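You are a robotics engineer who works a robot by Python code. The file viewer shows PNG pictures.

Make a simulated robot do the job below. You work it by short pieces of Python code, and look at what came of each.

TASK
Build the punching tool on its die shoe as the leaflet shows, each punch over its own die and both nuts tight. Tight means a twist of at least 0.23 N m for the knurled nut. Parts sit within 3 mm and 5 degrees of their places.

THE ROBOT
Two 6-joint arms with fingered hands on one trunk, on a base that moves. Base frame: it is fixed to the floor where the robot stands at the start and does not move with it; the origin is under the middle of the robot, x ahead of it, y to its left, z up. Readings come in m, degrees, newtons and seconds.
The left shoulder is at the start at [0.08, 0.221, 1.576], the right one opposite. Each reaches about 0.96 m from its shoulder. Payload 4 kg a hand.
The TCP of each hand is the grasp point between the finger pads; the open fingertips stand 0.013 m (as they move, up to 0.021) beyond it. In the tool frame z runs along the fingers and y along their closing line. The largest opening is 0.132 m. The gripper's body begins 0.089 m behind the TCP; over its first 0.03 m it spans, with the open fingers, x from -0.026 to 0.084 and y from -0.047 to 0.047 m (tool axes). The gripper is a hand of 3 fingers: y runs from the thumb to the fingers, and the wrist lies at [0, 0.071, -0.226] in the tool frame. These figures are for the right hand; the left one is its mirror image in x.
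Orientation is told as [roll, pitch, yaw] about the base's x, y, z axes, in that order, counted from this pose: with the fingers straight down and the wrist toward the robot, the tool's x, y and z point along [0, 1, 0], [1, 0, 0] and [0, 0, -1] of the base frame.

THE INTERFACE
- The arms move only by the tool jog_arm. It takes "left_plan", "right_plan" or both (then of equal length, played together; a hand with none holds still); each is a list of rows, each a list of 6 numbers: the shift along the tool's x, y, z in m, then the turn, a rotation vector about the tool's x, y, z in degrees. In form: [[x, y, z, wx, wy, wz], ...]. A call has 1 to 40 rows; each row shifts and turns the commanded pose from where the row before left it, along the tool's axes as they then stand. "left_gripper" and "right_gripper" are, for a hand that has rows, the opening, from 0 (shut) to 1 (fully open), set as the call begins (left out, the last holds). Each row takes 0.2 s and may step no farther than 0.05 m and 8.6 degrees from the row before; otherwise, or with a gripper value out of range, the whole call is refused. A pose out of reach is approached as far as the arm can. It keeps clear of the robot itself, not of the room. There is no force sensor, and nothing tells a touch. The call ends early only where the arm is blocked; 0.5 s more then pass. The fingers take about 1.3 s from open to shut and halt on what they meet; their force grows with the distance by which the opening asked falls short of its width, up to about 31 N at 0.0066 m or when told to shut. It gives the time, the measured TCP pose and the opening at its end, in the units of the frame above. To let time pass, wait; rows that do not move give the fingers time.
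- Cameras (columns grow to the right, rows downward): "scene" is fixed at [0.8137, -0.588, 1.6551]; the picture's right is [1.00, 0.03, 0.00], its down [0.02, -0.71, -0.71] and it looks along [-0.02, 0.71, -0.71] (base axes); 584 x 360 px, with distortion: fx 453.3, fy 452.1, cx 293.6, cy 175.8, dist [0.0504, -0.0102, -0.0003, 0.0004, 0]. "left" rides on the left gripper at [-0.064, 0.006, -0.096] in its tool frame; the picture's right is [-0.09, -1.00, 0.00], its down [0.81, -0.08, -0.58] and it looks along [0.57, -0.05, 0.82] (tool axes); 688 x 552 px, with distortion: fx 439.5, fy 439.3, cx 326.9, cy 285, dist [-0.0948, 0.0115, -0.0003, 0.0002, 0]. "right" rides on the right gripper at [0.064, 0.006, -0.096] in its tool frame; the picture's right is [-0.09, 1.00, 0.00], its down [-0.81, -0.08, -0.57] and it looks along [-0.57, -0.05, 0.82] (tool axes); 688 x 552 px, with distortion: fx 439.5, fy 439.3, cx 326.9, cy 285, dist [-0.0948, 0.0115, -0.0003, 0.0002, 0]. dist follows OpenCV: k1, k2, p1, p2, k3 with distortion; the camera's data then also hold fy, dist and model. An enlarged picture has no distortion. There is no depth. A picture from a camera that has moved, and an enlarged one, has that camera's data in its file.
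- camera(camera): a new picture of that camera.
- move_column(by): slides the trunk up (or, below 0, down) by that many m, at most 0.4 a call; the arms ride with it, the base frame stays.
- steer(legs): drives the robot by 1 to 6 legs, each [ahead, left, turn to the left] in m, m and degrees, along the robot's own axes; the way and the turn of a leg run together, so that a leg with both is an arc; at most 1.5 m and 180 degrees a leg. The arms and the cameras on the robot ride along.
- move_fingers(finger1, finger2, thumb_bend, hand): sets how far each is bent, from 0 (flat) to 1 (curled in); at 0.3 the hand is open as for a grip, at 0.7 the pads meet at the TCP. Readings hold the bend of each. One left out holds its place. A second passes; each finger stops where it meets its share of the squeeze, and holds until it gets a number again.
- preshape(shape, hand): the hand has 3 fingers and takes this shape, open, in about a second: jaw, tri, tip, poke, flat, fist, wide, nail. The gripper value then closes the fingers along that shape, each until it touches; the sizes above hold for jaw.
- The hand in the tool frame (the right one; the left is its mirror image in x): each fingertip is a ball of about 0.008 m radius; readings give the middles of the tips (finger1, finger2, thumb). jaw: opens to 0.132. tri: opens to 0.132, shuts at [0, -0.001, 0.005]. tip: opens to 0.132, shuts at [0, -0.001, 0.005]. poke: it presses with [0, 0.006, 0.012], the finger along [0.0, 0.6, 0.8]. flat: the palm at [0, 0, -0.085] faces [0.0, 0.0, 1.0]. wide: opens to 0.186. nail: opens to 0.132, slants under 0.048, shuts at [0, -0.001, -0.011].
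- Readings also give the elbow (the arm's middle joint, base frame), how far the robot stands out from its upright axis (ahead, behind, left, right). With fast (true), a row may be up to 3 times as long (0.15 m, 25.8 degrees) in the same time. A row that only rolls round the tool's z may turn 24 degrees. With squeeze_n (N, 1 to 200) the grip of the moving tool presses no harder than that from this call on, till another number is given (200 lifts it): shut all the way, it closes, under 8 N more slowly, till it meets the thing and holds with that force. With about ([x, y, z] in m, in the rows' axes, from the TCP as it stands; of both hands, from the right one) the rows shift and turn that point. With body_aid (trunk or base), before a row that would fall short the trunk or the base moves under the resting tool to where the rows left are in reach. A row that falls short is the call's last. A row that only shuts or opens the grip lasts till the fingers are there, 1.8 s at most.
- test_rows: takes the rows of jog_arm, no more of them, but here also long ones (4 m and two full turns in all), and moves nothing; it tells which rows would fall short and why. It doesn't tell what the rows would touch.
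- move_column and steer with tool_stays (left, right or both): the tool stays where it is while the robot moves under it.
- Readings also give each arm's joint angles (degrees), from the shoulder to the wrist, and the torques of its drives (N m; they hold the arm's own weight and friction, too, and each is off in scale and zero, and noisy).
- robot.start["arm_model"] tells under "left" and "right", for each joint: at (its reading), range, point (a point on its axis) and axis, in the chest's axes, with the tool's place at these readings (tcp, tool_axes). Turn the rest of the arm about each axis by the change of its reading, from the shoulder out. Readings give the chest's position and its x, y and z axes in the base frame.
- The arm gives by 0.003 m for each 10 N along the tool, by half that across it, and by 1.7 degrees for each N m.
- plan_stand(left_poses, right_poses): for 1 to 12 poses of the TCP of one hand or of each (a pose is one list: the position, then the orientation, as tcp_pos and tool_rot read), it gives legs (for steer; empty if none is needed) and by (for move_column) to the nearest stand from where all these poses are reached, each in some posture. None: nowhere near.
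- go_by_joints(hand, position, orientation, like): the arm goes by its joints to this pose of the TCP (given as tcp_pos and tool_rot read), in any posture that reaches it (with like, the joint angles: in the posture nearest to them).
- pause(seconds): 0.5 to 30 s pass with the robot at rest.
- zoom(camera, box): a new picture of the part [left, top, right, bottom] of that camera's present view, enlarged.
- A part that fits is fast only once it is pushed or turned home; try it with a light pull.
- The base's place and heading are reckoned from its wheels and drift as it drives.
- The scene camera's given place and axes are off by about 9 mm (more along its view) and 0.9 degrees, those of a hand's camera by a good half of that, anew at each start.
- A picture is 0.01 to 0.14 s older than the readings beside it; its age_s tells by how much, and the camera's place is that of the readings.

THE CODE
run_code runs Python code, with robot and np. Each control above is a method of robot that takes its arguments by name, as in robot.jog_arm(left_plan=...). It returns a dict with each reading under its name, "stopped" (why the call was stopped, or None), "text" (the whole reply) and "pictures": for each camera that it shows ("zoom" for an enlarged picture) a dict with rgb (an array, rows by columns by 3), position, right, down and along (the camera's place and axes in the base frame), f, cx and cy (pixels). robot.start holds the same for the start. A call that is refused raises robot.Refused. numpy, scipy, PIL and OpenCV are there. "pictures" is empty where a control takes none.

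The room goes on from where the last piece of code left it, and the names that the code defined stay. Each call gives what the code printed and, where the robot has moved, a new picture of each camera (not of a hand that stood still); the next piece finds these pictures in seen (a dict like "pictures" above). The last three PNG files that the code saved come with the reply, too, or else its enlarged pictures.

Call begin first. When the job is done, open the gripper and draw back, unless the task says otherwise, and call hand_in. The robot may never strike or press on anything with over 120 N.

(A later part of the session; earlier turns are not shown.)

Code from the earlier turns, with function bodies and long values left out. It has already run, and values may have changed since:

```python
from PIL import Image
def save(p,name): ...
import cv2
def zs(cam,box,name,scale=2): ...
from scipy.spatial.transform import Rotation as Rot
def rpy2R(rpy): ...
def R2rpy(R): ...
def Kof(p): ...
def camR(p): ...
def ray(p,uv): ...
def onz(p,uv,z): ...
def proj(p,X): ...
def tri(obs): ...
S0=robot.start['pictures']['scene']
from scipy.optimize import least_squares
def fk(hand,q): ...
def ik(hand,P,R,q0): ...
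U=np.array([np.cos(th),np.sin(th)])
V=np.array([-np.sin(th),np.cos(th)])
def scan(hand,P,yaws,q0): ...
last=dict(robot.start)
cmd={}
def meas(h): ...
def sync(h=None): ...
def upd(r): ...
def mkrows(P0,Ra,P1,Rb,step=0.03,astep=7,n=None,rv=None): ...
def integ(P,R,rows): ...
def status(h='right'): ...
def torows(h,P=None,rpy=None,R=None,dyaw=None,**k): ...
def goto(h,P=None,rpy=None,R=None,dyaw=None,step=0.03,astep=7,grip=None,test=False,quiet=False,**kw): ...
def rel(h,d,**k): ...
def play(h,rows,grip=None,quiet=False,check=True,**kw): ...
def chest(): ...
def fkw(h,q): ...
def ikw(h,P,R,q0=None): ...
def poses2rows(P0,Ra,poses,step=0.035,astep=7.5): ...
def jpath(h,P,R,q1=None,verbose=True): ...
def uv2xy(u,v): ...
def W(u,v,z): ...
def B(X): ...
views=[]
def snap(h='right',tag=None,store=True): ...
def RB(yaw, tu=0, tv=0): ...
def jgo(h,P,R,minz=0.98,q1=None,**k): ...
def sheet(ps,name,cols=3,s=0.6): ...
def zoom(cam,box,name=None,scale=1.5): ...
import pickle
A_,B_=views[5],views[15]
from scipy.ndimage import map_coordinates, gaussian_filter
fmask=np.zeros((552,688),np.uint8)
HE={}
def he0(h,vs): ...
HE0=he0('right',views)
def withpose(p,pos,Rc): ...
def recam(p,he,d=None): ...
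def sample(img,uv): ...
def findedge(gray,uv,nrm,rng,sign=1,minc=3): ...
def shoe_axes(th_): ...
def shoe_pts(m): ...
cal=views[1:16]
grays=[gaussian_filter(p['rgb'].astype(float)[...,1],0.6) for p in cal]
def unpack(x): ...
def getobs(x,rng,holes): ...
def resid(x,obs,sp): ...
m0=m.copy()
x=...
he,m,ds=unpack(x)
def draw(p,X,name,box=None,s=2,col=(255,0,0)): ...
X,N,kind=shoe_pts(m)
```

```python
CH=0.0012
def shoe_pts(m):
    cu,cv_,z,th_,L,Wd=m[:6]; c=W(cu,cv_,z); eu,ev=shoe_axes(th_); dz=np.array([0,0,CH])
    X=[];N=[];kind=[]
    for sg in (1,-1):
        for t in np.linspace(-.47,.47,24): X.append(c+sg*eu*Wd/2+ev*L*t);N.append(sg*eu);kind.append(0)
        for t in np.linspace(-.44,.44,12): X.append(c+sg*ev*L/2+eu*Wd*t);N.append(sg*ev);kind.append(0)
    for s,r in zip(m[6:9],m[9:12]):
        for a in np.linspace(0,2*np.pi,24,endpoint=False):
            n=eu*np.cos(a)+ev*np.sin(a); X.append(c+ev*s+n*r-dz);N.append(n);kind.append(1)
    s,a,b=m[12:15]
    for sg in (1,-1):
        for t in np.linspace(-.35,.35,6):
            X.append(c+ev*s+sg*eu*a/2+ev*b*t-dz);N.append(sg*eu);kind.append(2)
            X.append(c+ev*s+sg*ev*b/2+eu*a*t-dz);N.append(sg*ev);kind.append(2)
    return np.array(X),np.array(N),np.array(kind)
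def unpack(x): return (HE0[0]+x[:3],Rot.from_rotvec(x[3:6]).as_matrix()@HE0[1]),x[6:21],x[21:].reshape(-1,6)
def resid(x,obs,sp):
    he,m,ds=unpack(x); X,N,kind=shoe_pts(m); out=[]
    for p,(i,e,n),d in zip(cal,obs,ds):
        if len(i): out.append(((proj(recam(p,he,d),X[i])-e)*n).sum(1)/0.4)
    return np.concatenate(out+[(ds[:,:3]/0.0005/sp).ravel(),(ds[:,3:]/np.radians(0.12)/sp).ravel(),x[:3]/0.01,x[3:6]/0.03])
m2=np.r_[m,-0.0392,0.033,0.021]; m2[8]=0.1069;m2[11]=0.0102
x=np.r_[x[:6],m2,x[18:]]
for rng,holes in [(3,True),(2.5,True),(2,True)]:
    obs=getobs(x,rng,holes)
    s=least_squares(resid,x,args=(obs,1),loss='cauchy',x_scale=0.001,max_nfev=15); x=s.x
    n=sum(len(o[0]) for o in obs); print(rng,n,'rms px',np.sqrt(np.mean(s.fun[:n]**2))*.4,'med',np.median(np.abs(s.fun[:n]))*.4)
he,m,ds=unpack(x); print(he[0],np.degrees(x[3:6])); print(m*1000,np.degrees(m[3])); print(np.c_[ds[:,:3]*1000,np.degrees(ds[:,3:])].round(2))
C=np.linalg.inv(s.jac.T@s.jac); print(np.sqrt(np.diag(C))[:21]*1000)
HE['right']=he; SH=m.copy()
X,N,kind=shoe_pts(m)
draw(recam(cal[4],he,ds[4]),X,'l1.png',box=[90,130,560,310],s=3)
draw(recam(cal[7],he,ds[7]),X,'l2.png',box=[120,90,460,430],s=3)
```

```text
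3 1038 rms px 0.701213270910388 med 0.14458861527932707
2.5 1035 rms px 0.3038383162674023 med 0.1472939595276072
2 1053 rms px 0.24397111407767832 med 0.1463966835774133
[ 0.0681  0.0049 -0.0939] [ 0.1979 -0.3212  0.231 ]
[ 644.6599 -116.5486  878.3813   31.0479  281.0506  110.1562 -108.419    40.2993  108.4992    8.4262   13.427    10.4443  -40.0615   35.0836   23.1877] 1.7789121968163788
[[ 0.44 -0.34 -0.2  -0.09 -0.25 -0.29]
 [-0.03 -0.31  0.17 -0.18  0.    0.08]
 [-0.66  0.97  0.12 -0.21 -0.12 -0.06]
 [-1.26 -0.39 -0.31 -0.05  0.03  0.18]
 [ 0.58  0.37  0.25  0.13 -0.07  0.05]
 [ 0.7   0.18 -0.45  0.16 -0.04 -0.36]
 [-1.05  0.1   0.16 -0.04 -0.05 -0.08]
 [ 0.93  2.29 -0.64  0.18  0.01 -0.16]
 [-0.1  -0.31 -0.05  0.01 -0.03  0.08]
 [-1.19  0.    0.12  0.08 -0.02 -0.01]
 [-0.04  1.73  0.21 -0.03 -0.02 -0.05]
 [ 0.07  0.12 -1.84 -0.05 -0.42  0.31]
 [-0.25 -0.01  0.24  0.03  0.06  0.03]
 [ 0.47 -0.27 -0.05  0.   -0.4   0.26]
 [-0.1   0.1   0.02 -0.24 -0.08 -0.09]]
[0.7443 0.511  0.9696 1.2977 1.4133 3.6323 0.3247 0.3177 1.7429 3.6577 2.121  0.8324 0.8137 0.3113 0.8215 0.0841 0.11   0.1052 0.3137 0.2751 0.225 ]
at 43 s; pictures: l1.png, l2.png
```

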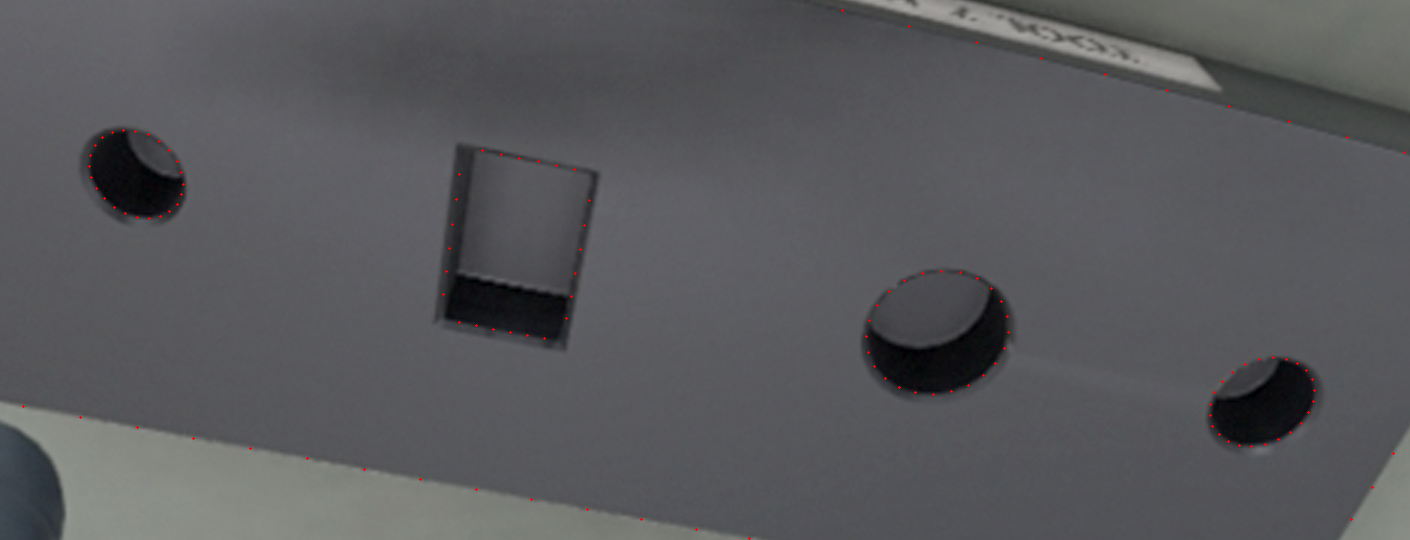

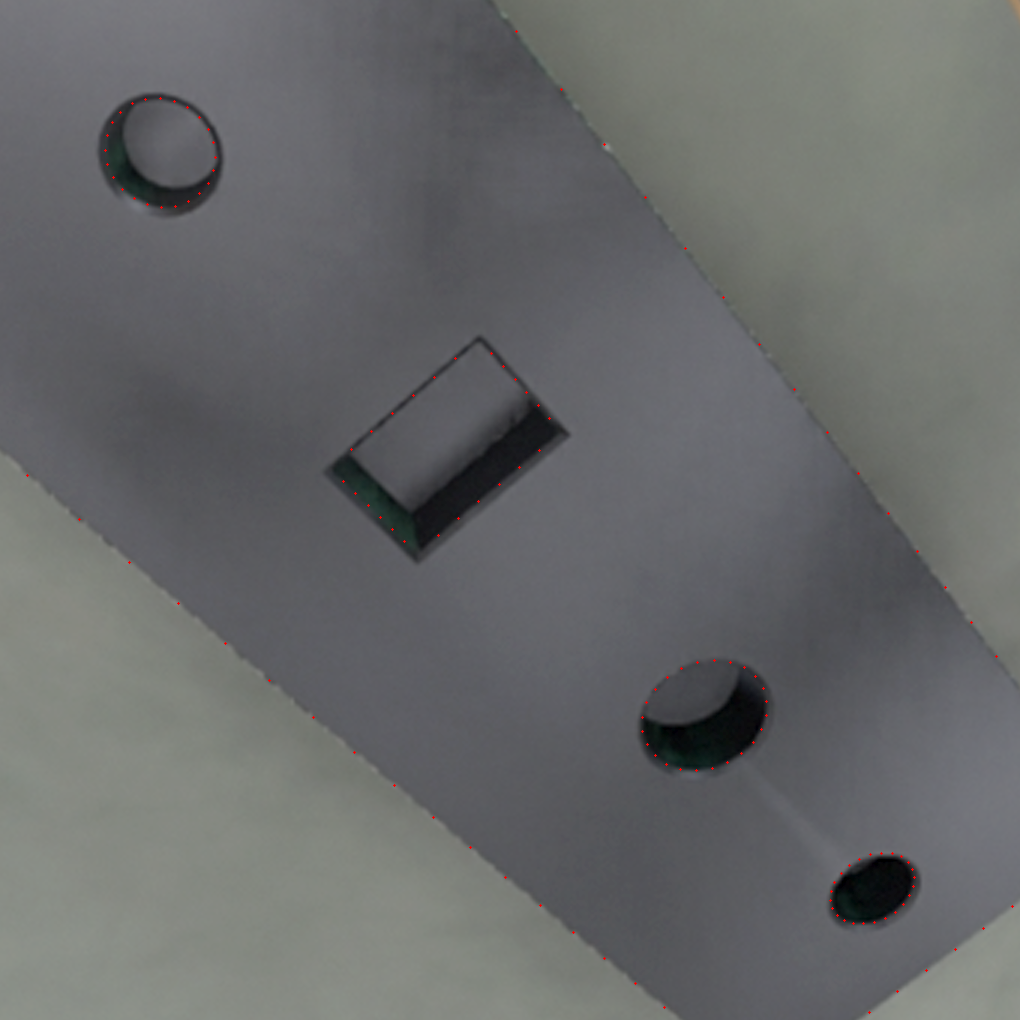

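```python
def gn(fun,x,iters=6,eps=1e-6,nrob=0,c=1.5):
    x=x.copy()
    for it in range(iters):
        r=fun(x); J=np.array([(fun(x+np.eye(len(x))[i]*eps)-r)/eps for i in range(len(x))]).T
        w=np.ones(len(r)); w[:nrob]=1/(1+(r[:nrob]/c)**2)
        H=J.T@(J*w[:,None]); dx=-np.linalg.solve(H+1e-9*np.eye(len(x)),J.T@(w*r)); x+=dx
        if np.abs(dx).max()<2e-6: break
    return x,fun(x),np.linalg.inv(H+1e-9*np.eye(len(x)))
obs=getobs(x,2,True); n=sum(len(o[0]) for o in obs)
xa,r,C=gn(lambda x:resid(x,obs,1.3),x,nrob=n)
he,m,ds=unpack(xa); print(he[0],np.degrees(xa[3:6])); print(m*1000,np.degrees(m[3]), np.sqrt(np.mean(r[n:]**2)))
xb,r,C=gn(lambda x:np.r_[resid(x,obs,1.3),(x[10]-0.280)/0.0001],xa,nrob=n)
he,m,ds=unpack(xb); print(he[0],np.degrees(xb[3:6])); print(m*1000,np.degrees(m[3]), np.sqrt(np.mean(r[n:]**2)));print(np.sqrt(np.diag(C))[:10]*1000)
print(np.c_[ds[:,:3]*1000,np.degrees(ds[:,3:])].round(2))
```

```text
[ 0.0677  0.0049 -0.0942] [ 0.1207 -0.3027  0.3207]
[ 644.4973 -116.7087  879.4219   29.3944  280.3154  109.8696 -108.1586   40.1231  108.1881    8.4115   13.4191   10.4322  -40.0322   35.0295   23.1445] 1.6841738498782253 0.8857409382772986
[ 0.0676  0.0049 -0.0942] [ 0.1214 -0.3025  0.3206]
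[ 644.5076 -116.7308  879.626    29.4006  280.0014  109.7467 -108.0385   40.0793  108.0677    8.4014   13.4045   10.421   -39.9878   34.9913   23.1182] 1.68452818005507 0.8810888679479139
[0.2554 0.3968 0.7993 0.96   0.9827 2.8761 0.224  0.2294 0.7938 2.8641]
[[ 0.73 -0.45 -0.24 -0.09 -0.2  -0.25]
 [-0.11 -0.39  0.2  -0.13 -0.01  0.07]
 [-0.61  0.6   0.23 -0.12 -0.13 -0.07]
 [-0.84 -0.74 -0.18 -0.09  0.05  0.19]
 [ 0.65  0.09  0.4   0.1  -0.12  0.06]
 [ 0.89 -0.28 -0.19  0.16 -0.07 -0.33]
 [-0.83 -0.11  0.35 -0.06 -0.07 -0.12]
 [ 0.72  1.89 -0.53  0.26 -0.06 -0.16]
 [ 0.05 -0.72  0.07 -0.03 -0.08  0.07]
 [-1.02 -0.39  0.21  0.04  0.02  0.  ]
 [-0.14  1.3   0.44 -0.03 -0.1  -0.05]
 [ 0.38  0.08 -1.47 -0.12 -0.24  0.31]
 [-0.36 -0.17  0.49  0.05  0.12  0.02]
 [ 0.63 -0.58  0.02  0.05 -0.23  0.22]
 [-0.13 -0.13  0.19 -0.14 -0.06 -0.1 ]]
at 43 s; pictures: none, as the robot has not moved
```

```python
HE['right']=he; SH=m.copy()
def cam(p): return recam(p,HE[p['hand']])
goto('right',W(0.68,-0.2,1.04),R=RB(-100))
goto('right',W(0.68,-0.58,1.04),R=RB(-110))
goto('right',W(0.68,-0.62,0.98),R=RB(-123))
d1=snap()
goto('right',W(0.69,-0.63,0.96),R=RB(-170))
d2=snap()
sheet([d1,d2],'v.png',cols=2,s=1)
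```

```text
t=44.0 right P=[0.6761 0.2099 1.0411] rpy=[ -0.3   0.3 -66.4] err_mm=[-1.3  1.4  1.1] errdeg=[0.2 0.4 0.1] w=0.1318 q=[-11  12   0  93  37 -88 116]
t=47.7 right P=[ 0.8893 -0.1086  1.0406] rpy=[  0.   -0.3 -76.7] err_mm=[ 2.1 -0.3  0.6] errdeg=[-0.3 -0.1 -0.2] w=0.1318 q=[  33   22    0   78   41 -107   87]
t=48.7 right P=[ 0.9097 -0.14    0.9797] rpy=[ -0.3  -0.1 -89.3] err_mm=[ 0.5  1.7 -0.3] errdeg=[-0.1  0.3  0.2] w=0.1318 q=[ 37  24   0  66  40 -92  86]
t=50.7 right P=[ 0.9241 -0.1423  0.9594] rpy=[  -0.1    0.1 -136.4] err_mm=[ 1.   2.2 -0.6] errdeg=[ 0.1 -0.   0.1] w=0.1318 q=[ 35  17   0  72  31 -62 127]
at 51 s; pictures: scene, right, v.png
```

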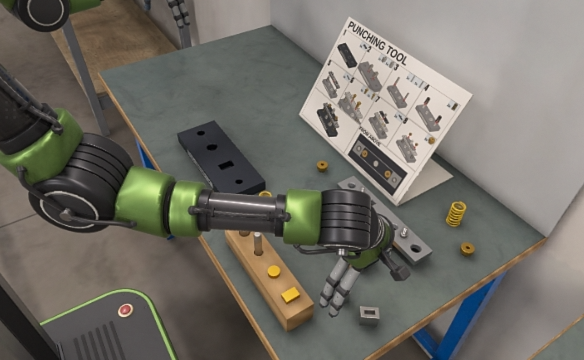

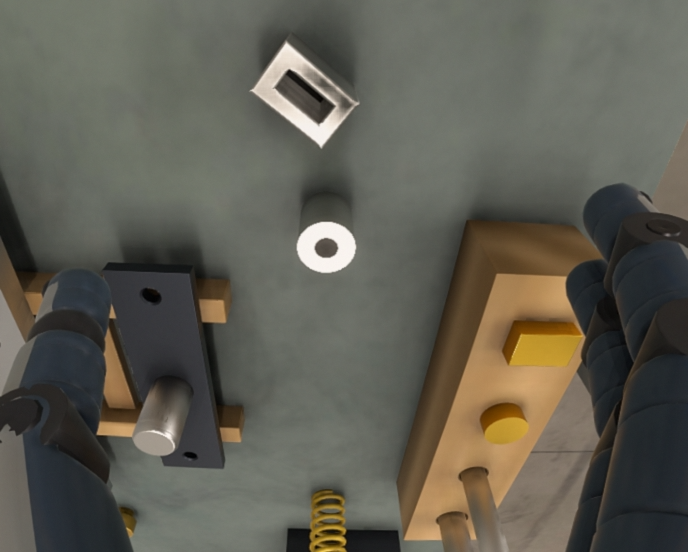

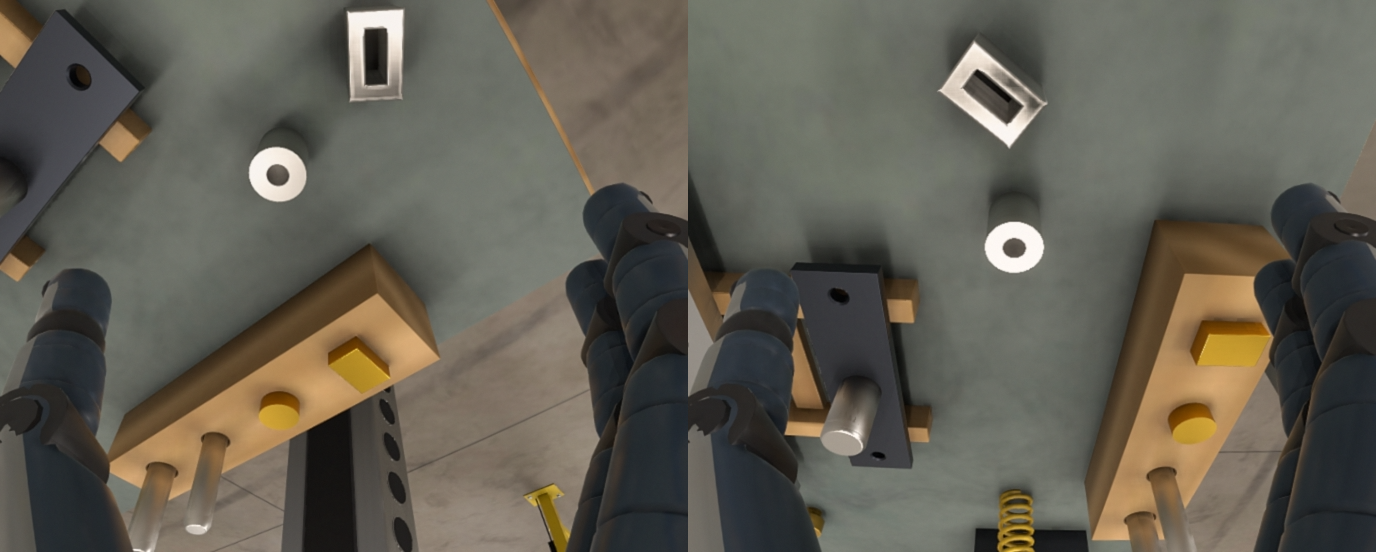

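```python
c1,c2=cam(d1),cam(d2)
for n,a,b in [('rdie',(277.5,174.5),(326,247.3)),('sqc',(375.5,56),(304.5,96.5)),('sq1',(402,98.5),(322,147)),('sq2',(349,101),(251,90)),('rpunch',(279,412),(505,428)),('blk',(378,293),(496,274)),('blkb',(370,243),(468,220)),('toph',(79,76),(151,295)),('sp1',(329,362),(507,366)),('sp2',(356,345),(520,335))]:
    X,e=tri([(c1,a),(c2,b)]); print(n,B(X),e)
z=zoom('right',[230,20,390,160],'l1.png'); z2=zoom('right',[270,180,390,290],'l2.png')
```

```text
rdie [ 0.6918 -0.5964  0.885 ] [array([-0. , -0.9]), array([0.6, 0.6])]
sqc [ 0.7046 -0.6595  0.8838] [array([ 0.1, -1.2]), array([0.8, 0.9])]
sq1 [ 0.698  -0.6585  0.9359] [array([-0.1,  1.5]), array([-1.1, -1.2])]
sq2 [ 0.7126 -0.6591  0.9395] [array([ 27.9, -41.7]), array([14.1, 53.6])]
rpunch [ 0.5881 -0.5065  0.9092] [array([0.2, 0.8]), array([-0.7, -0.7])]
blk [ 0.6205 -0.5999  0.9024] [array([-0.1, -0.4]), array([0.3, 0.3])]
blkb [ 0.6187 -0.5989  0.851 ] [array([-0. , -0.3]), array([0.2, 0.2])]
toph [ 0.7768 -0.5596  0.8806] [array([-0.1, -1.2]), array([0.7, 0.6])]
sp1 [ 0.6065 -0.5586  0.914 ] [array([0.3, 1.2]), array([-1., -1.])]
sp2 [ 0.6048 -0.5748  0.9107] [array([0.3, 1.3]), array([-1.2, -1. ])]
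at 51 s; pictures: l1.png, l2.png
```

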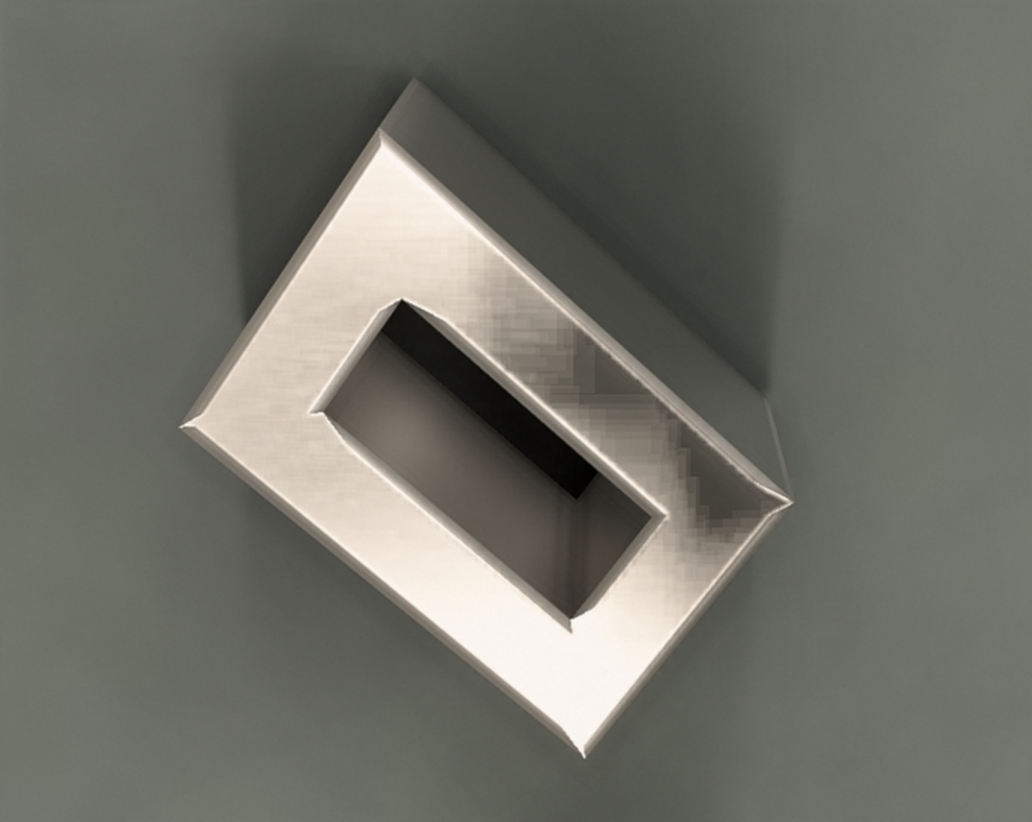

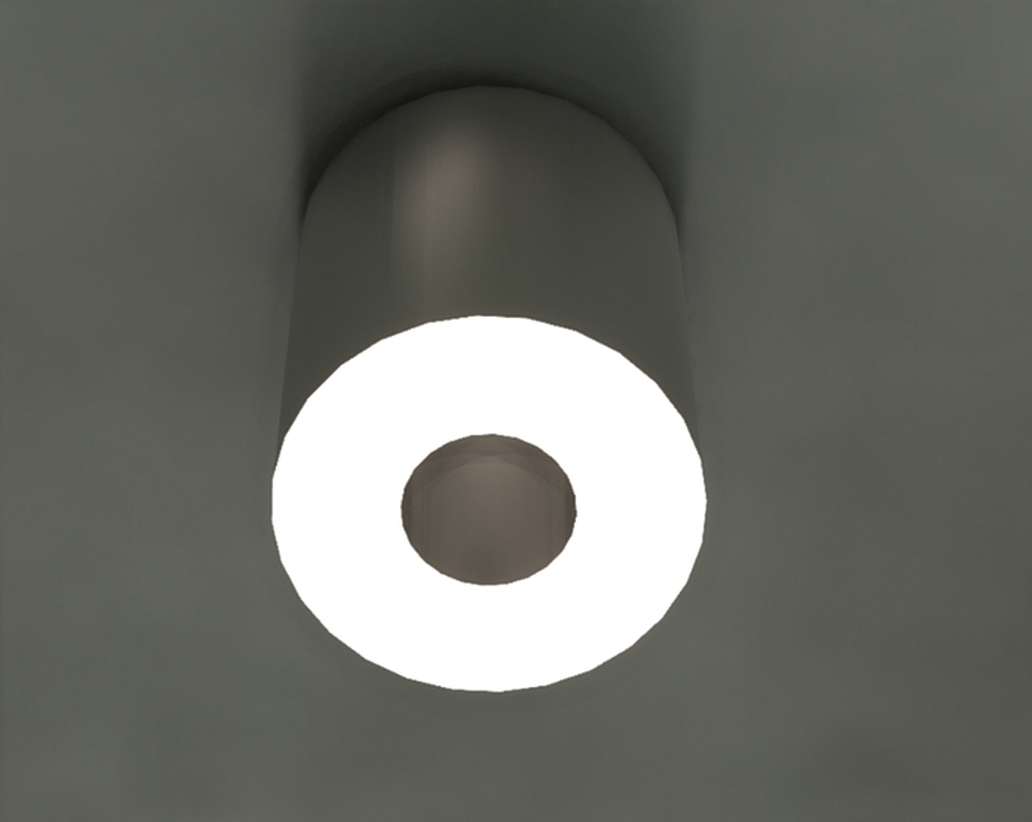

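```python
def px(uv,s=1.5): return (np.array(uv,float)+.5)/s-.5
def BB(X): return np.array([B(x) for x in X])
zc=cam(z)
Q=BB(onz(zc,px([(382,127),(795,503),(584,758),(180,427)]),0.884)); print(Q, Q.mean(0))
for i in range(4):
    d=Q[(i+1)%4]-Q[i]; print(np.linalg.norm(d),np.degrees(np.arctan2(d[1],d[0])))
print('bottom',BB(onz(zc,px([(415,78),(768,398)]),0.850)))
zc2=cam(z2); Q2=BB(onz(zc2,px([(272,503),(707,503),(489,316),(489,692)]),0.885)); print(Q2,Q2.mean(0),np.linalg.norm(Q2[0]-Q2[1]))
print('bottom',BB(onz(zc2,px([(485,86)]),0.850)))
s1=zoom('scene',[170,110,280,210],'l1.png',scale=2)
```

```text
[[ 0.7123 -0.6785  0.884 ]
 [ 0.6844 -0.6588  0.884 ]
 [ 0.6972 -0.6407  0.884 ]
 [ 0.7252 -0.6603  0.884 ]] [ 0.7048 -0.6596  0.884 ]
0.034153938632058865 144.79890462937422
0.022184766284247367 54.754072016682535
0.03413578929193958 -35.11214606855968
0.022237753872575608 -125.19895322248365
bottom [[ 0.7127 -0.6783  0.85  ]
 [ 0.6846 -0.6588  0.85  ]]
[[ 0.7049 -0.5959  0.885 ]
 [ 0.679  -0.5979  0.885 ]
 [ 0.6929 -0.6093  0.885 ]
 [ 0.6909 -0.5833  0.885 ]] [ 0.6919 -0.5966  0.885 ] 0.026022743286042645
bottom [[ 0.6933 -0.6082  0.85  ]]
at 51 s; pictures: l1.png
```

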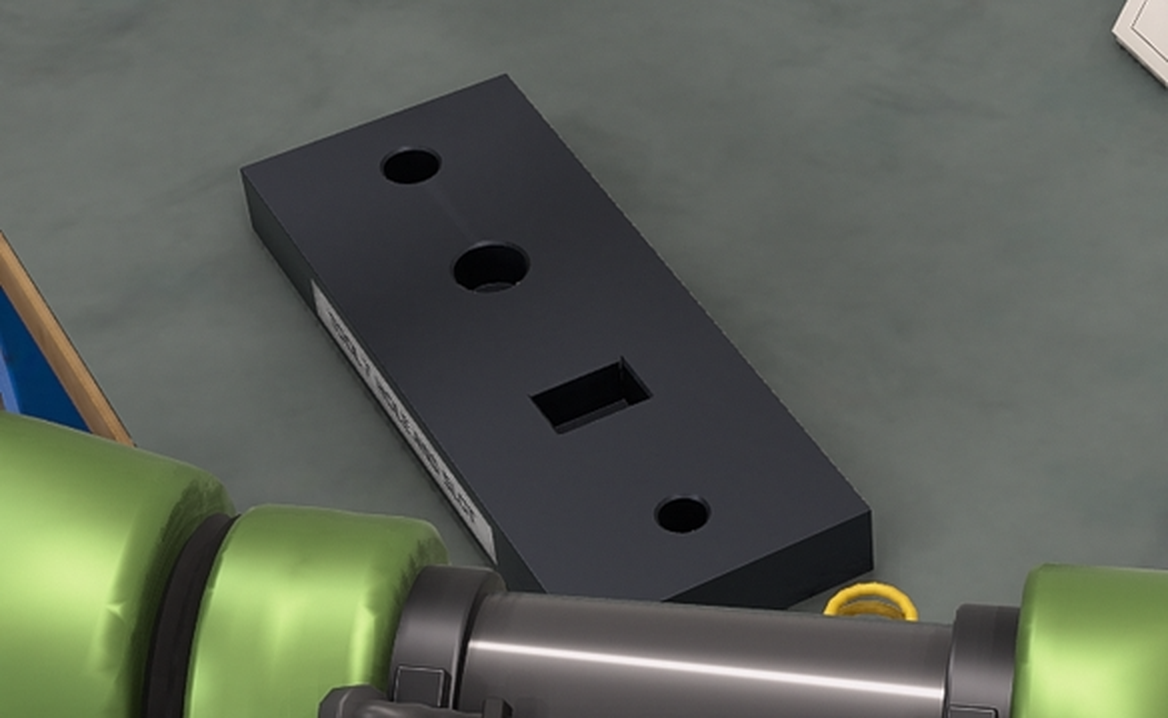

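```python
def shoe_c(s,du=0,dz=0,m=None):
    m=SH if m is None else m
    eu,ev=shoe_axes(m[3]); return W(m[0],m[1],m[2])+ev*s+eu*du+np.array([0,0,dz])
c5=recam(cal[4],he,ds[4]); eu,ev=shoe_axes(SH[3])
def onplane(p,uv,P0,n):
    d=ray(p,uv);o=np.array(p['position']); return o+d*(((P0-o)@n)/(d@n))[:,None]
print('rect floor',BB(onplane(c5,[(242,220.7),(279.7,227.3)],shoe_c(-.04,0.0175),eu)))
def circ(c,r,n=36): 
    a=np.linspace(0,2*np.pi,n,endpoint=False); return np.array(c)+r*np.c_[np.cos(a),np.sin(a),0*a]
X=np.r_[circ(shoe_c(.04,0,-.015),.0134),circ(shoe_c(.108,0,-.025),.0104),circ(shoe_c(-.108,0,-.025),.0084)]
draw(c5,X,'l1.png',box=[90,130,560,310],s=3)
s2=zoom('scene',[275,270,395,345],'l2.png',scale=2)
s3=zoom('scene',[390,180,510,275],'l3.png',scale=2)
```

```text
rect floor [[ 0.6635 -0.1675  0.86  ]
 [ 0.6628 -0.1448  0.859 ]]
at 51 s; pictures: l1.png, l2.png, l3.png
```

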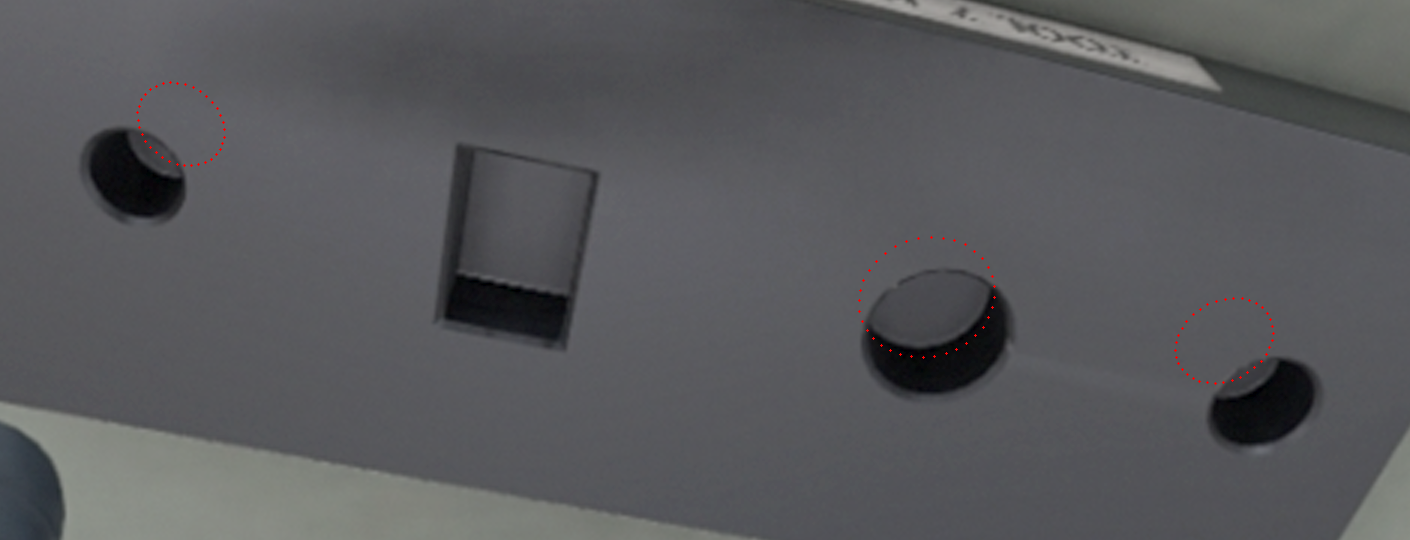

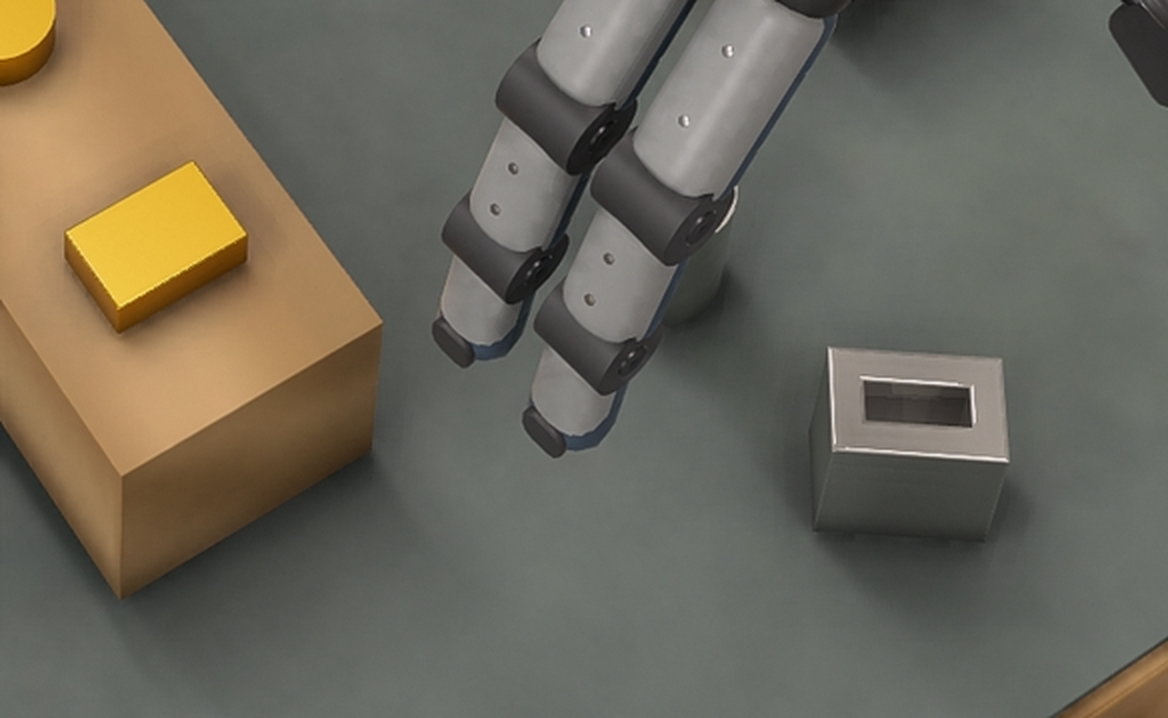

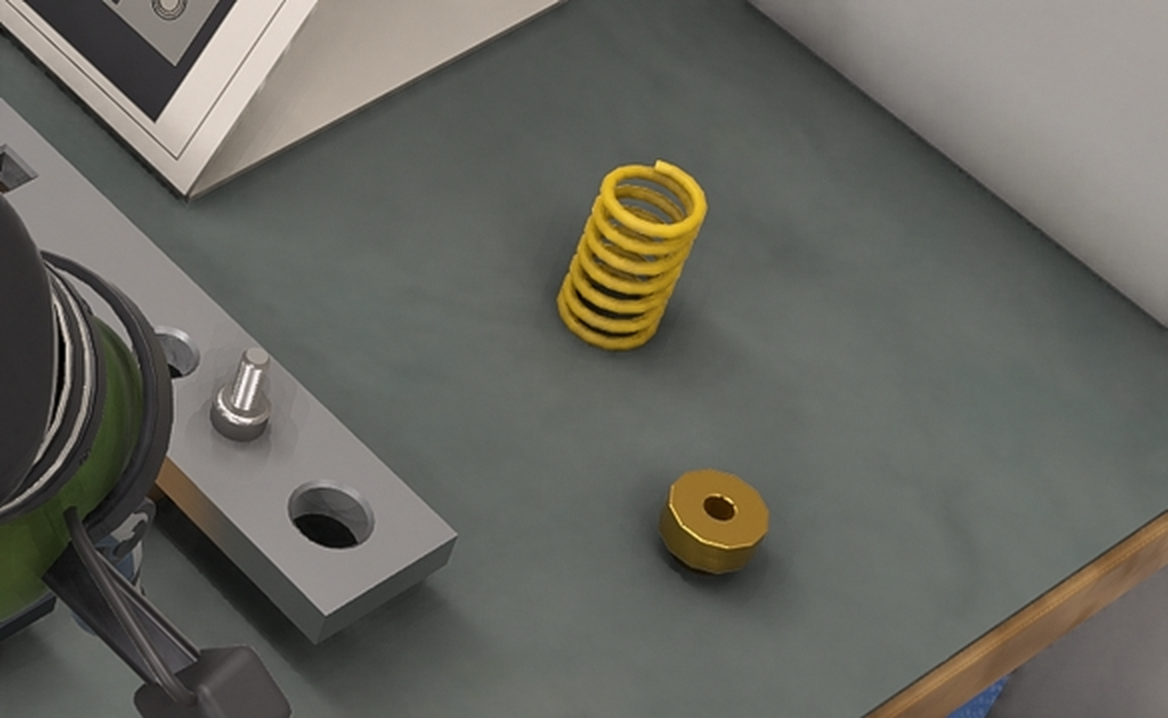

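```python
SC0=(np.array(S0['position']),camR(S0))
scobs=[(s1,px((241,169),2),shoe_c(.14,-.055)),(s1,px((507,73),2),shoe_c(.14,.055)),(s1,px((871,510),2),shoe_c(-.14,.055)),(s1,px((873,569),2),shoe_c(-.14,.055,-.03)),
 (s1,px((411,165),2),shoe_c(.108)),(s1,px((491,266),2),shoe_c(.04)),(s1,px((683,514),2),shoe_c(-.108)),
 (s2,px((1009,462),2),W(0.7123,-0.6785,0.884)),(s2,px((832,451),2),W(0.6844,-0.6588,0.884)),(s2,px((828,348),2),W(0.6972,-0.6407,0.884)),(s2,px((1003,359),2),W(0.7252,-0.6603,0.884)),
 (s2,px((383,322),2),W(0.6205,-0.5999,0.9015))]
def fitscene(scobs):
    def f(x):
        pos=SC0[0]+x[:3];Rc=Rot.from_rotvec(x[3:]).as_matrix()@SC0[1]
        return np.r_[np.concatenate([(proj(withpose(p,pos,Rc),X)[0]-uv)/1.0 for p,uv,X in scobs]),x[:3]/0.012,x[3:]/0.03]
    x,r,C=gn(f,np.zeros(6)); print(x[:3],np.degrees(x[3:]),np.round(r[:-6],1))
    return SC0[0]+x[:3],Rot.from_rotvec(x[3:]).as_matrix()@SC0[1]
SC=fitscene(scobs)
def cam(p): return recam(p,HE[p['hand']]) if 'hand' in p else withpose(p,*SC)
def grip(h,w,n=1,**kw):
    r=play(h,[[0]*6]*n,grip=min(1,w/0.132),quiet=True,check=False,**kw)
    print('w',last[h+'_grip_width'],'bend',last[h+'_bend'],'tips',last[h+'_fingertips'])
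for w in (0.09,0.06,0.045,0.026,0.016,0.045): grip('right',w)
```

```text
[0.0118 0.0006 0.0029] [ 0.2548 -0.2744  0.8611] [-0.4  0.4  0.3 -0.1  0.1 -1.1  0.9  0.2  0.2  0.4 -0.5  0.5 -0.9 -0.5  0.3  1.2 -1.   0.4 -0.7 -0.5 -0.  -0.3  1.5 -0.6]
w 0.088 bend [0.43, 0.43, 0.43] tips [[0.0118, 0.0518, 0.0052], [-0.0121, 0.0523, 0.0044], [0.0, -0.0538, 0.0038]]
w 0.0597 bend [0.52, 0.52, 0.52] tips [[0.0123, 0.0383, 0.0051], [-0.0117, 0.0383, 0.0051], [-0.0002, -0.0385, 0.0041]]
w 0.0431 bend [0.56, 0.56, 0.57] tips [[0.0121, 0.0306, 0.0063], [-0.0117, 0.0307, 0.006], [0.0003, -0.0315, 0.0031]]
w 0.024 bend [0.66, 0.66, 0.64] tips [[0.0119, 0.0152, 0.0026], [-0.0123, 0.0151, 0.0027], [0.0005, -0.0151, 0.0015]]
w 0.0153 bend [0.67, 0.67, 0.66] tips [[0.0125, 0.0144, 0.0037], [-0.0124, 0.0143, 0.0039], [0.0003, -0.0136, 0.0023]]
w 0.0443 bend [0.57, 0.57, 0.57] tips [[0.0119, 0.0304, 0.0051], [-0.013, 0.0299, 0.0051], [-0.0003, -0.031, 0.0041]]
at 58 s; pictures: scene, right
```

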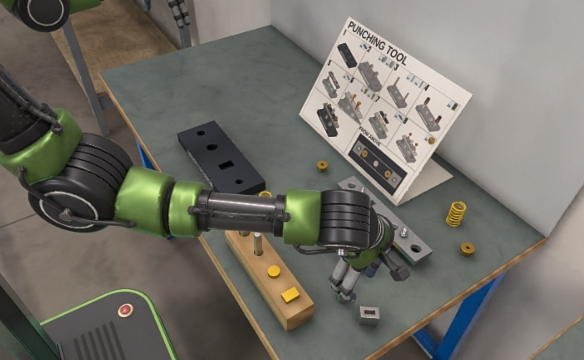

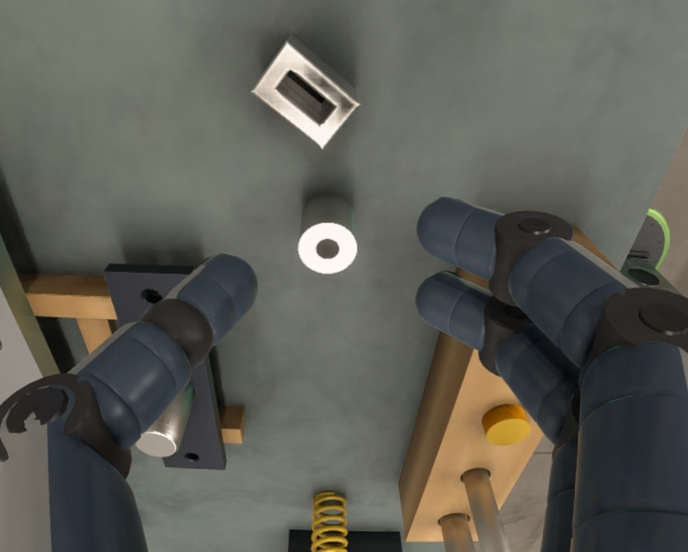

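```python
goto('right',W(0.6919,-0.5966,1.0),R=RB(-115))
r=upd(robot.move_column(by=-0.06)); sync(); status()
def aim(h,X,R,off=(0,0,0)):
    return np.array(X)-R@np.array(off,float)
def settle(h,P,R,n=1,**k):
    # go to pose, then correct the offset between commanded and measured
    goto(h,P,R=R,quiet=True,**k); status(h)
Rg=RB(-115)
grip('right',0.05)
goto('right',aim('right',W(0.6919,-0.5966,0.91),Rg,(0,0.0014,0)),R=Rg,step=0.015)
p=snap(); 
def intool(p,X): P,R=p['tcp']; return (np.array(X)-P)@R
def ring(p,box,name='l1.png'): return zoom(p['hand'],box,name)
z=zoom('right',[230,170,430,330],'l1.png')
```

```text
t=59.7 right P=[ 0.9052 -0.113   0.9992] rpy=[  0.1   0.  -81.4] err_mm=[-1.1  2.6 -0.8] errdeg=[ 0.  -0.1  0.1] w=0.0446 q=[ 34  24   0  69  40 -98  84]
t=61.0 right P=[ 0.9056 -0.113   0.9403] rpy=[  0.    0.1 -81.3] err_mm=[0. 0. 0.] errdeg=[0. 0. 0.] w=0.0446 q=[ 34  24   0  68  40 -98  84]
w 0.05 bend [0.55, 0.55, 0.55] tips [[0.0118, 0.0337, 0.0046], [-0.0114, 0.033, 0.0049], [-0.0001, -0.0349, 0.0039]]
t=62.7 right P=[ 0.906  -0.1148  0.907 ] rpy=[  0.    0.1 -81.3] err_mm=[-0.  -0.6 -3. ] errdeg=[0.1 0.  0.2] w=0.0500 q=[ 34  25   0  62  40 -93  81]
at 63 s; pictures: scene, right, left, l1.png
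```

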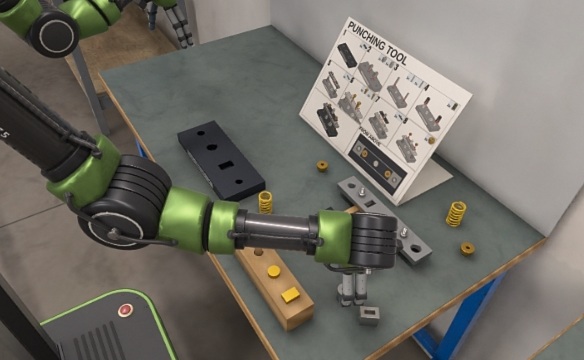

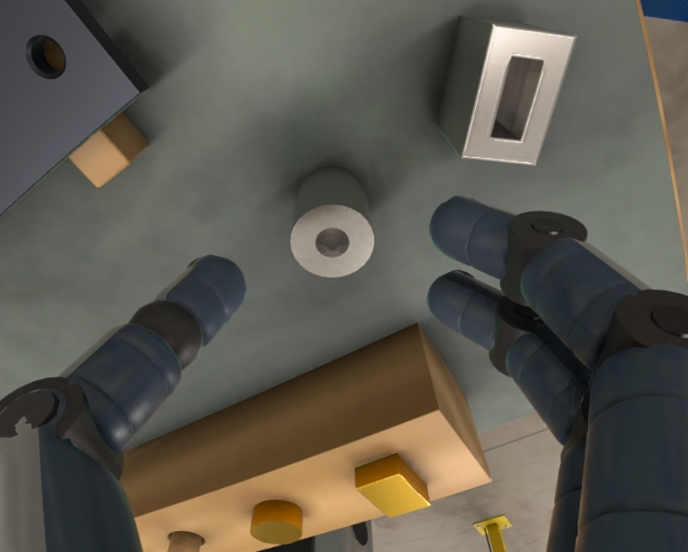

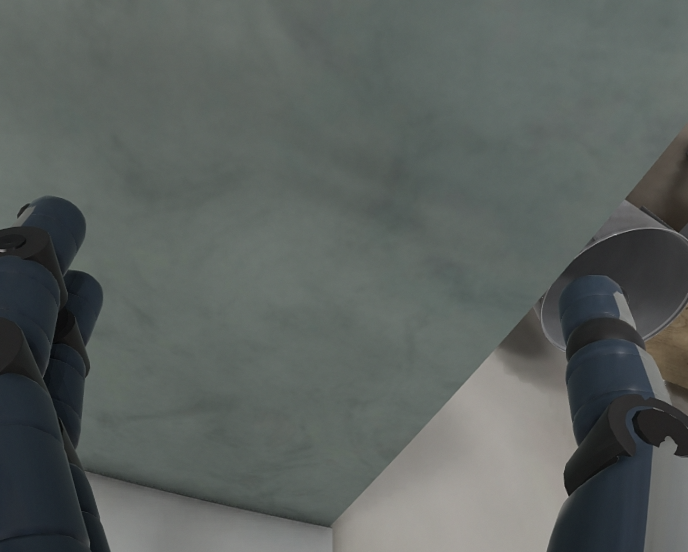

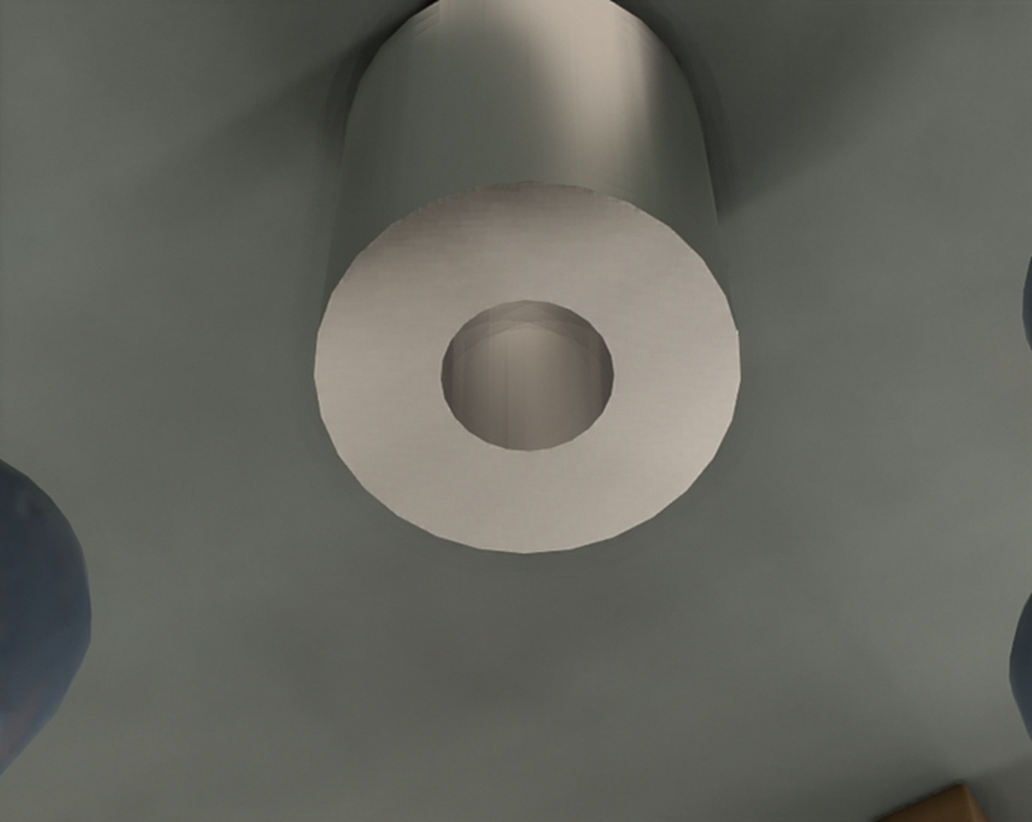

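```python
def gray(p,sig=0.8,ch=None):
    a=p['rgb'].astype(float); g=a.mean(2) if ch is None else a@np.array(ch,float)
    return gaussian_filter(g,sig)
def edgefit(ps,model,x0,rngs=(12,5,2.5),prior=None,minc=2,ch=None,show=None,sc=1.5):
    # ps: list of calibrated pictures; model(x,k)-> X, T(tangent), N (outward hint), sign
    x=np.array(x0,float); gs=[gray(p,ch=ch) for p in ps]
    for rng in rngs:
        obs=[]
        for k,(p,g) in enumerate(zip(ps,gs)):
            X,T,N,sg=model(x,k)
            if len(X)==0: obs.append((np.zeros(0,int),np.zeros((0,2)),np.zeros((0,2)))); continue
            uv=proj(p,X); tt=proj(p,X+T*1e-4)-uv; tt/=np.linalg.norm(tt,axis=1,keepdims=True)
            n=np.c_[tt[:,1],-tt[:,0]]; n*=np.sign(((proj(p,X+N*1e-4)-uv)*n).sum(1))[:,None]
            H_,W_=g.shape; ins=(uv[:,0]>4)&(uv[:,0]<W_-5)&(uv[:,1]>4)&(uv[:,1]<H_-5)
            sg=np.broadcast_to(sg,len(X)); e=uv.copy(); ok=np.zeros(len(X),bool)
            for s_ in (-1,0,1):
                i=sg==s_
                if i.any(): e[i],ok[i]=findedge(g,uv[i],n[i],rng,s_,minc)
            ok&=ins; obs.append((np.where(ok)[0],e[ok],n[ok]))
        nn=sum(len(o[0]) for o in obs)
        def f(x):
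            out=[((proj(p,model(x,k)[0][i])-e)*n).sum(1)/0.7 for k,(p,(i,e,n)) in enumerate(zip(ps,obs)) if len(i)]
            return np.concatenate(out+[prior(x) if prior else (x-x0)/0.05])
        x,r,C=gn(f,x,iters=12,nrob=nn,c=max(1.0,rng/3))
    print(f'  fit n={nn} med={np.median(np.abs(r[:nn]))*.7:.2f}px inl={np.mean(np.abs(r[:nn])<2):.2f}')
    if show:
        ims=[draw(p,model(x,k)[0],None,s=sc) for k,p in enumerate(ps)]
        sheet(ims,show,cols=min(2,len(ims)),s=1 if len(ims)==1 else 0.7)
    return x
def circpts(c,r,ax=(0,0,1),n=48,arc=None,ref=None):
    ax=np.array(ax,float); ax/=np.linalg.norm(ax)
    a1=np.array([1.,0,0]) if ref is None else np.array(ref,float); a1=a1-ax*(a1@ax); a1/=np.linalg.norm(a1); a2=np.cross(ax,a1)
    a=np.linspace(0,2*np.pi,n,endpoint=False) if arc is None else np.radians(np.linspace(arc[0],arc[1],n))
    N=np.outer(np.cos(a),a1)+np.outer(np.sin(a),a2)
    return np.array(c)+r*N,np.cross(ax,N),N
def cat(*parts):
    return tuple(np.concatenate([np.broadcast_to(p[i],(len(p[0]),)) if i==3 else p[i] for p in parts]) for i in range(4))
zc=cam(z)
c0=onz(zc,[px((528,375))],0.885)[0]
x=edgefit([zc],lambda x,k:cat(circpts(x[:3],0.01295)+(-1,),circpts(x[:3],x[3])+(1,)),np.r_[c0,0.0052],show='l1.png')
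print(B(c0),B(x[:3]),x[3],intool(z,x[:3]))
r=upd(robot.pause(seconds=0.5)); status()
```

```text
fit n=90 med=0.16px inl=1.00
[ 0.6931 -0.596   0.885 ] [ 0.6919 -0.5952  0.8828] 0.0052552807009090185 [-0.0005 -0.0004  0.0242]
t=63.2 right P=[ 0.9059 -0.1146  0.9071] rpy=[  0.    0.1 -81.3] err_mm=[-0.1 -0.4 -2.9] errdeg=[0.1 0.  0.2] w=0.0500 q=[ 34  25   0  62  40 -93  81]
at 63 s; pictures: scene, l1.png
```

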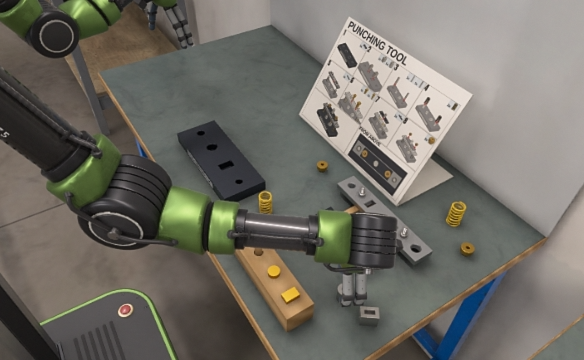

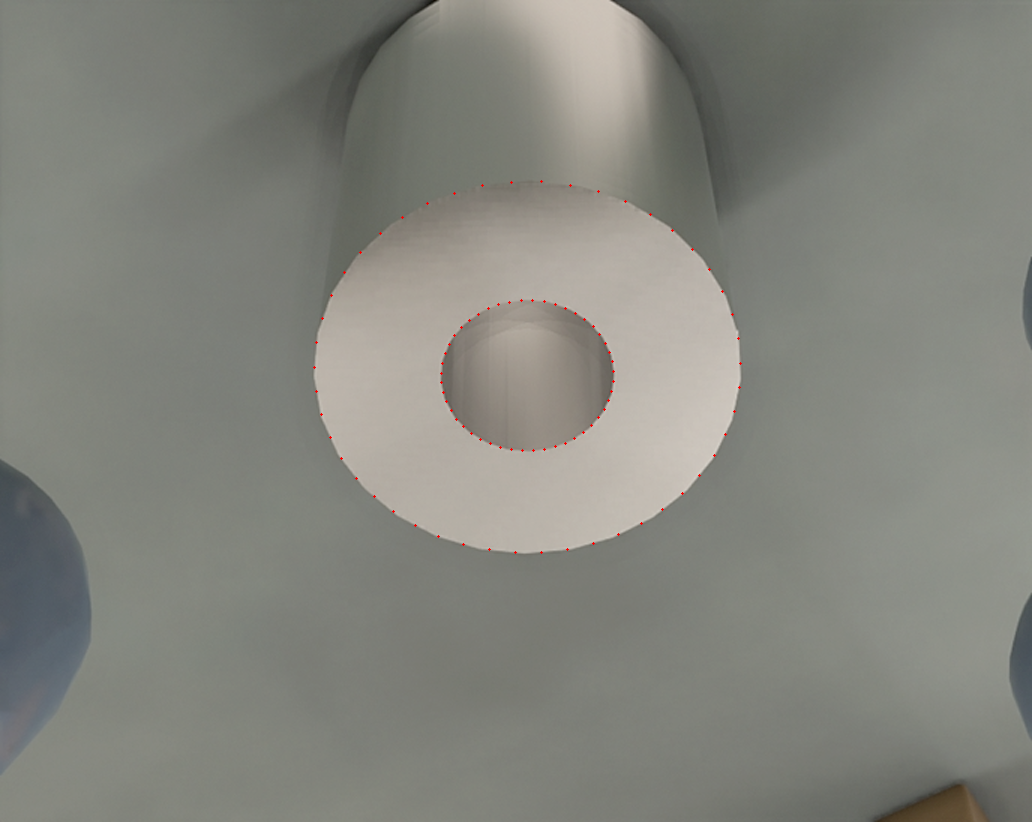

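```python
def trel(h,d,step=0.008,**k):
    return goto(h,cmd[h][0]+cmd[h][1]@np.array(d,float),step=step,**k)
trel('right',[-0.0005,-0.0018,0.0]); trel('right',[0,0,0.0262])
za=zoom('right',[230,190,450,366],'l1.png')
grip('right',0,squeeze_n=20); status()
zb=zoom('right',[230,190,450,366],'l2.png')
```

```text
t=63.7 right P=[ 0.9049 -0.1137  0.9077] rpy=[  0.    0.1 -81.3] err_mm=[-0.4 -1.2 -2.3] errdeg=[0.1 0.  0.2] w=0.0500 q=[ 34  25   0  62  40 -93  81]
t=65.0 right P=[ 0.9045 -0.1136  0.8826] rpy=[ -0.1   0.1 -81.3] err_mm=[-0.8 -1.1 -1.2] errdeg=[0.1 0.1 0.2] w=0.0500 q=[ 34  26   0  56  40 -90  78]
w 0.0202 bend [0.65, 0.65, 0.64] tips [[0.0126, 0.0159, 0.0053], [-0.0121, 0.0173, 0.0047], [-0.0004, -0.0177, 0.0023]]
t=66.8 right P=[ 0.9046 -0.1136  0.8822] rpy=[  0.    0.1 -81.3] err_mm=[-0.7 -1.1 -1.6] errdeg=[0.1 0.  0.2] w=0.0202 q=[ 34  26   0  56  40 -89  78]
at 67 s; pictures: scene, right, l1.png, l2.png
```

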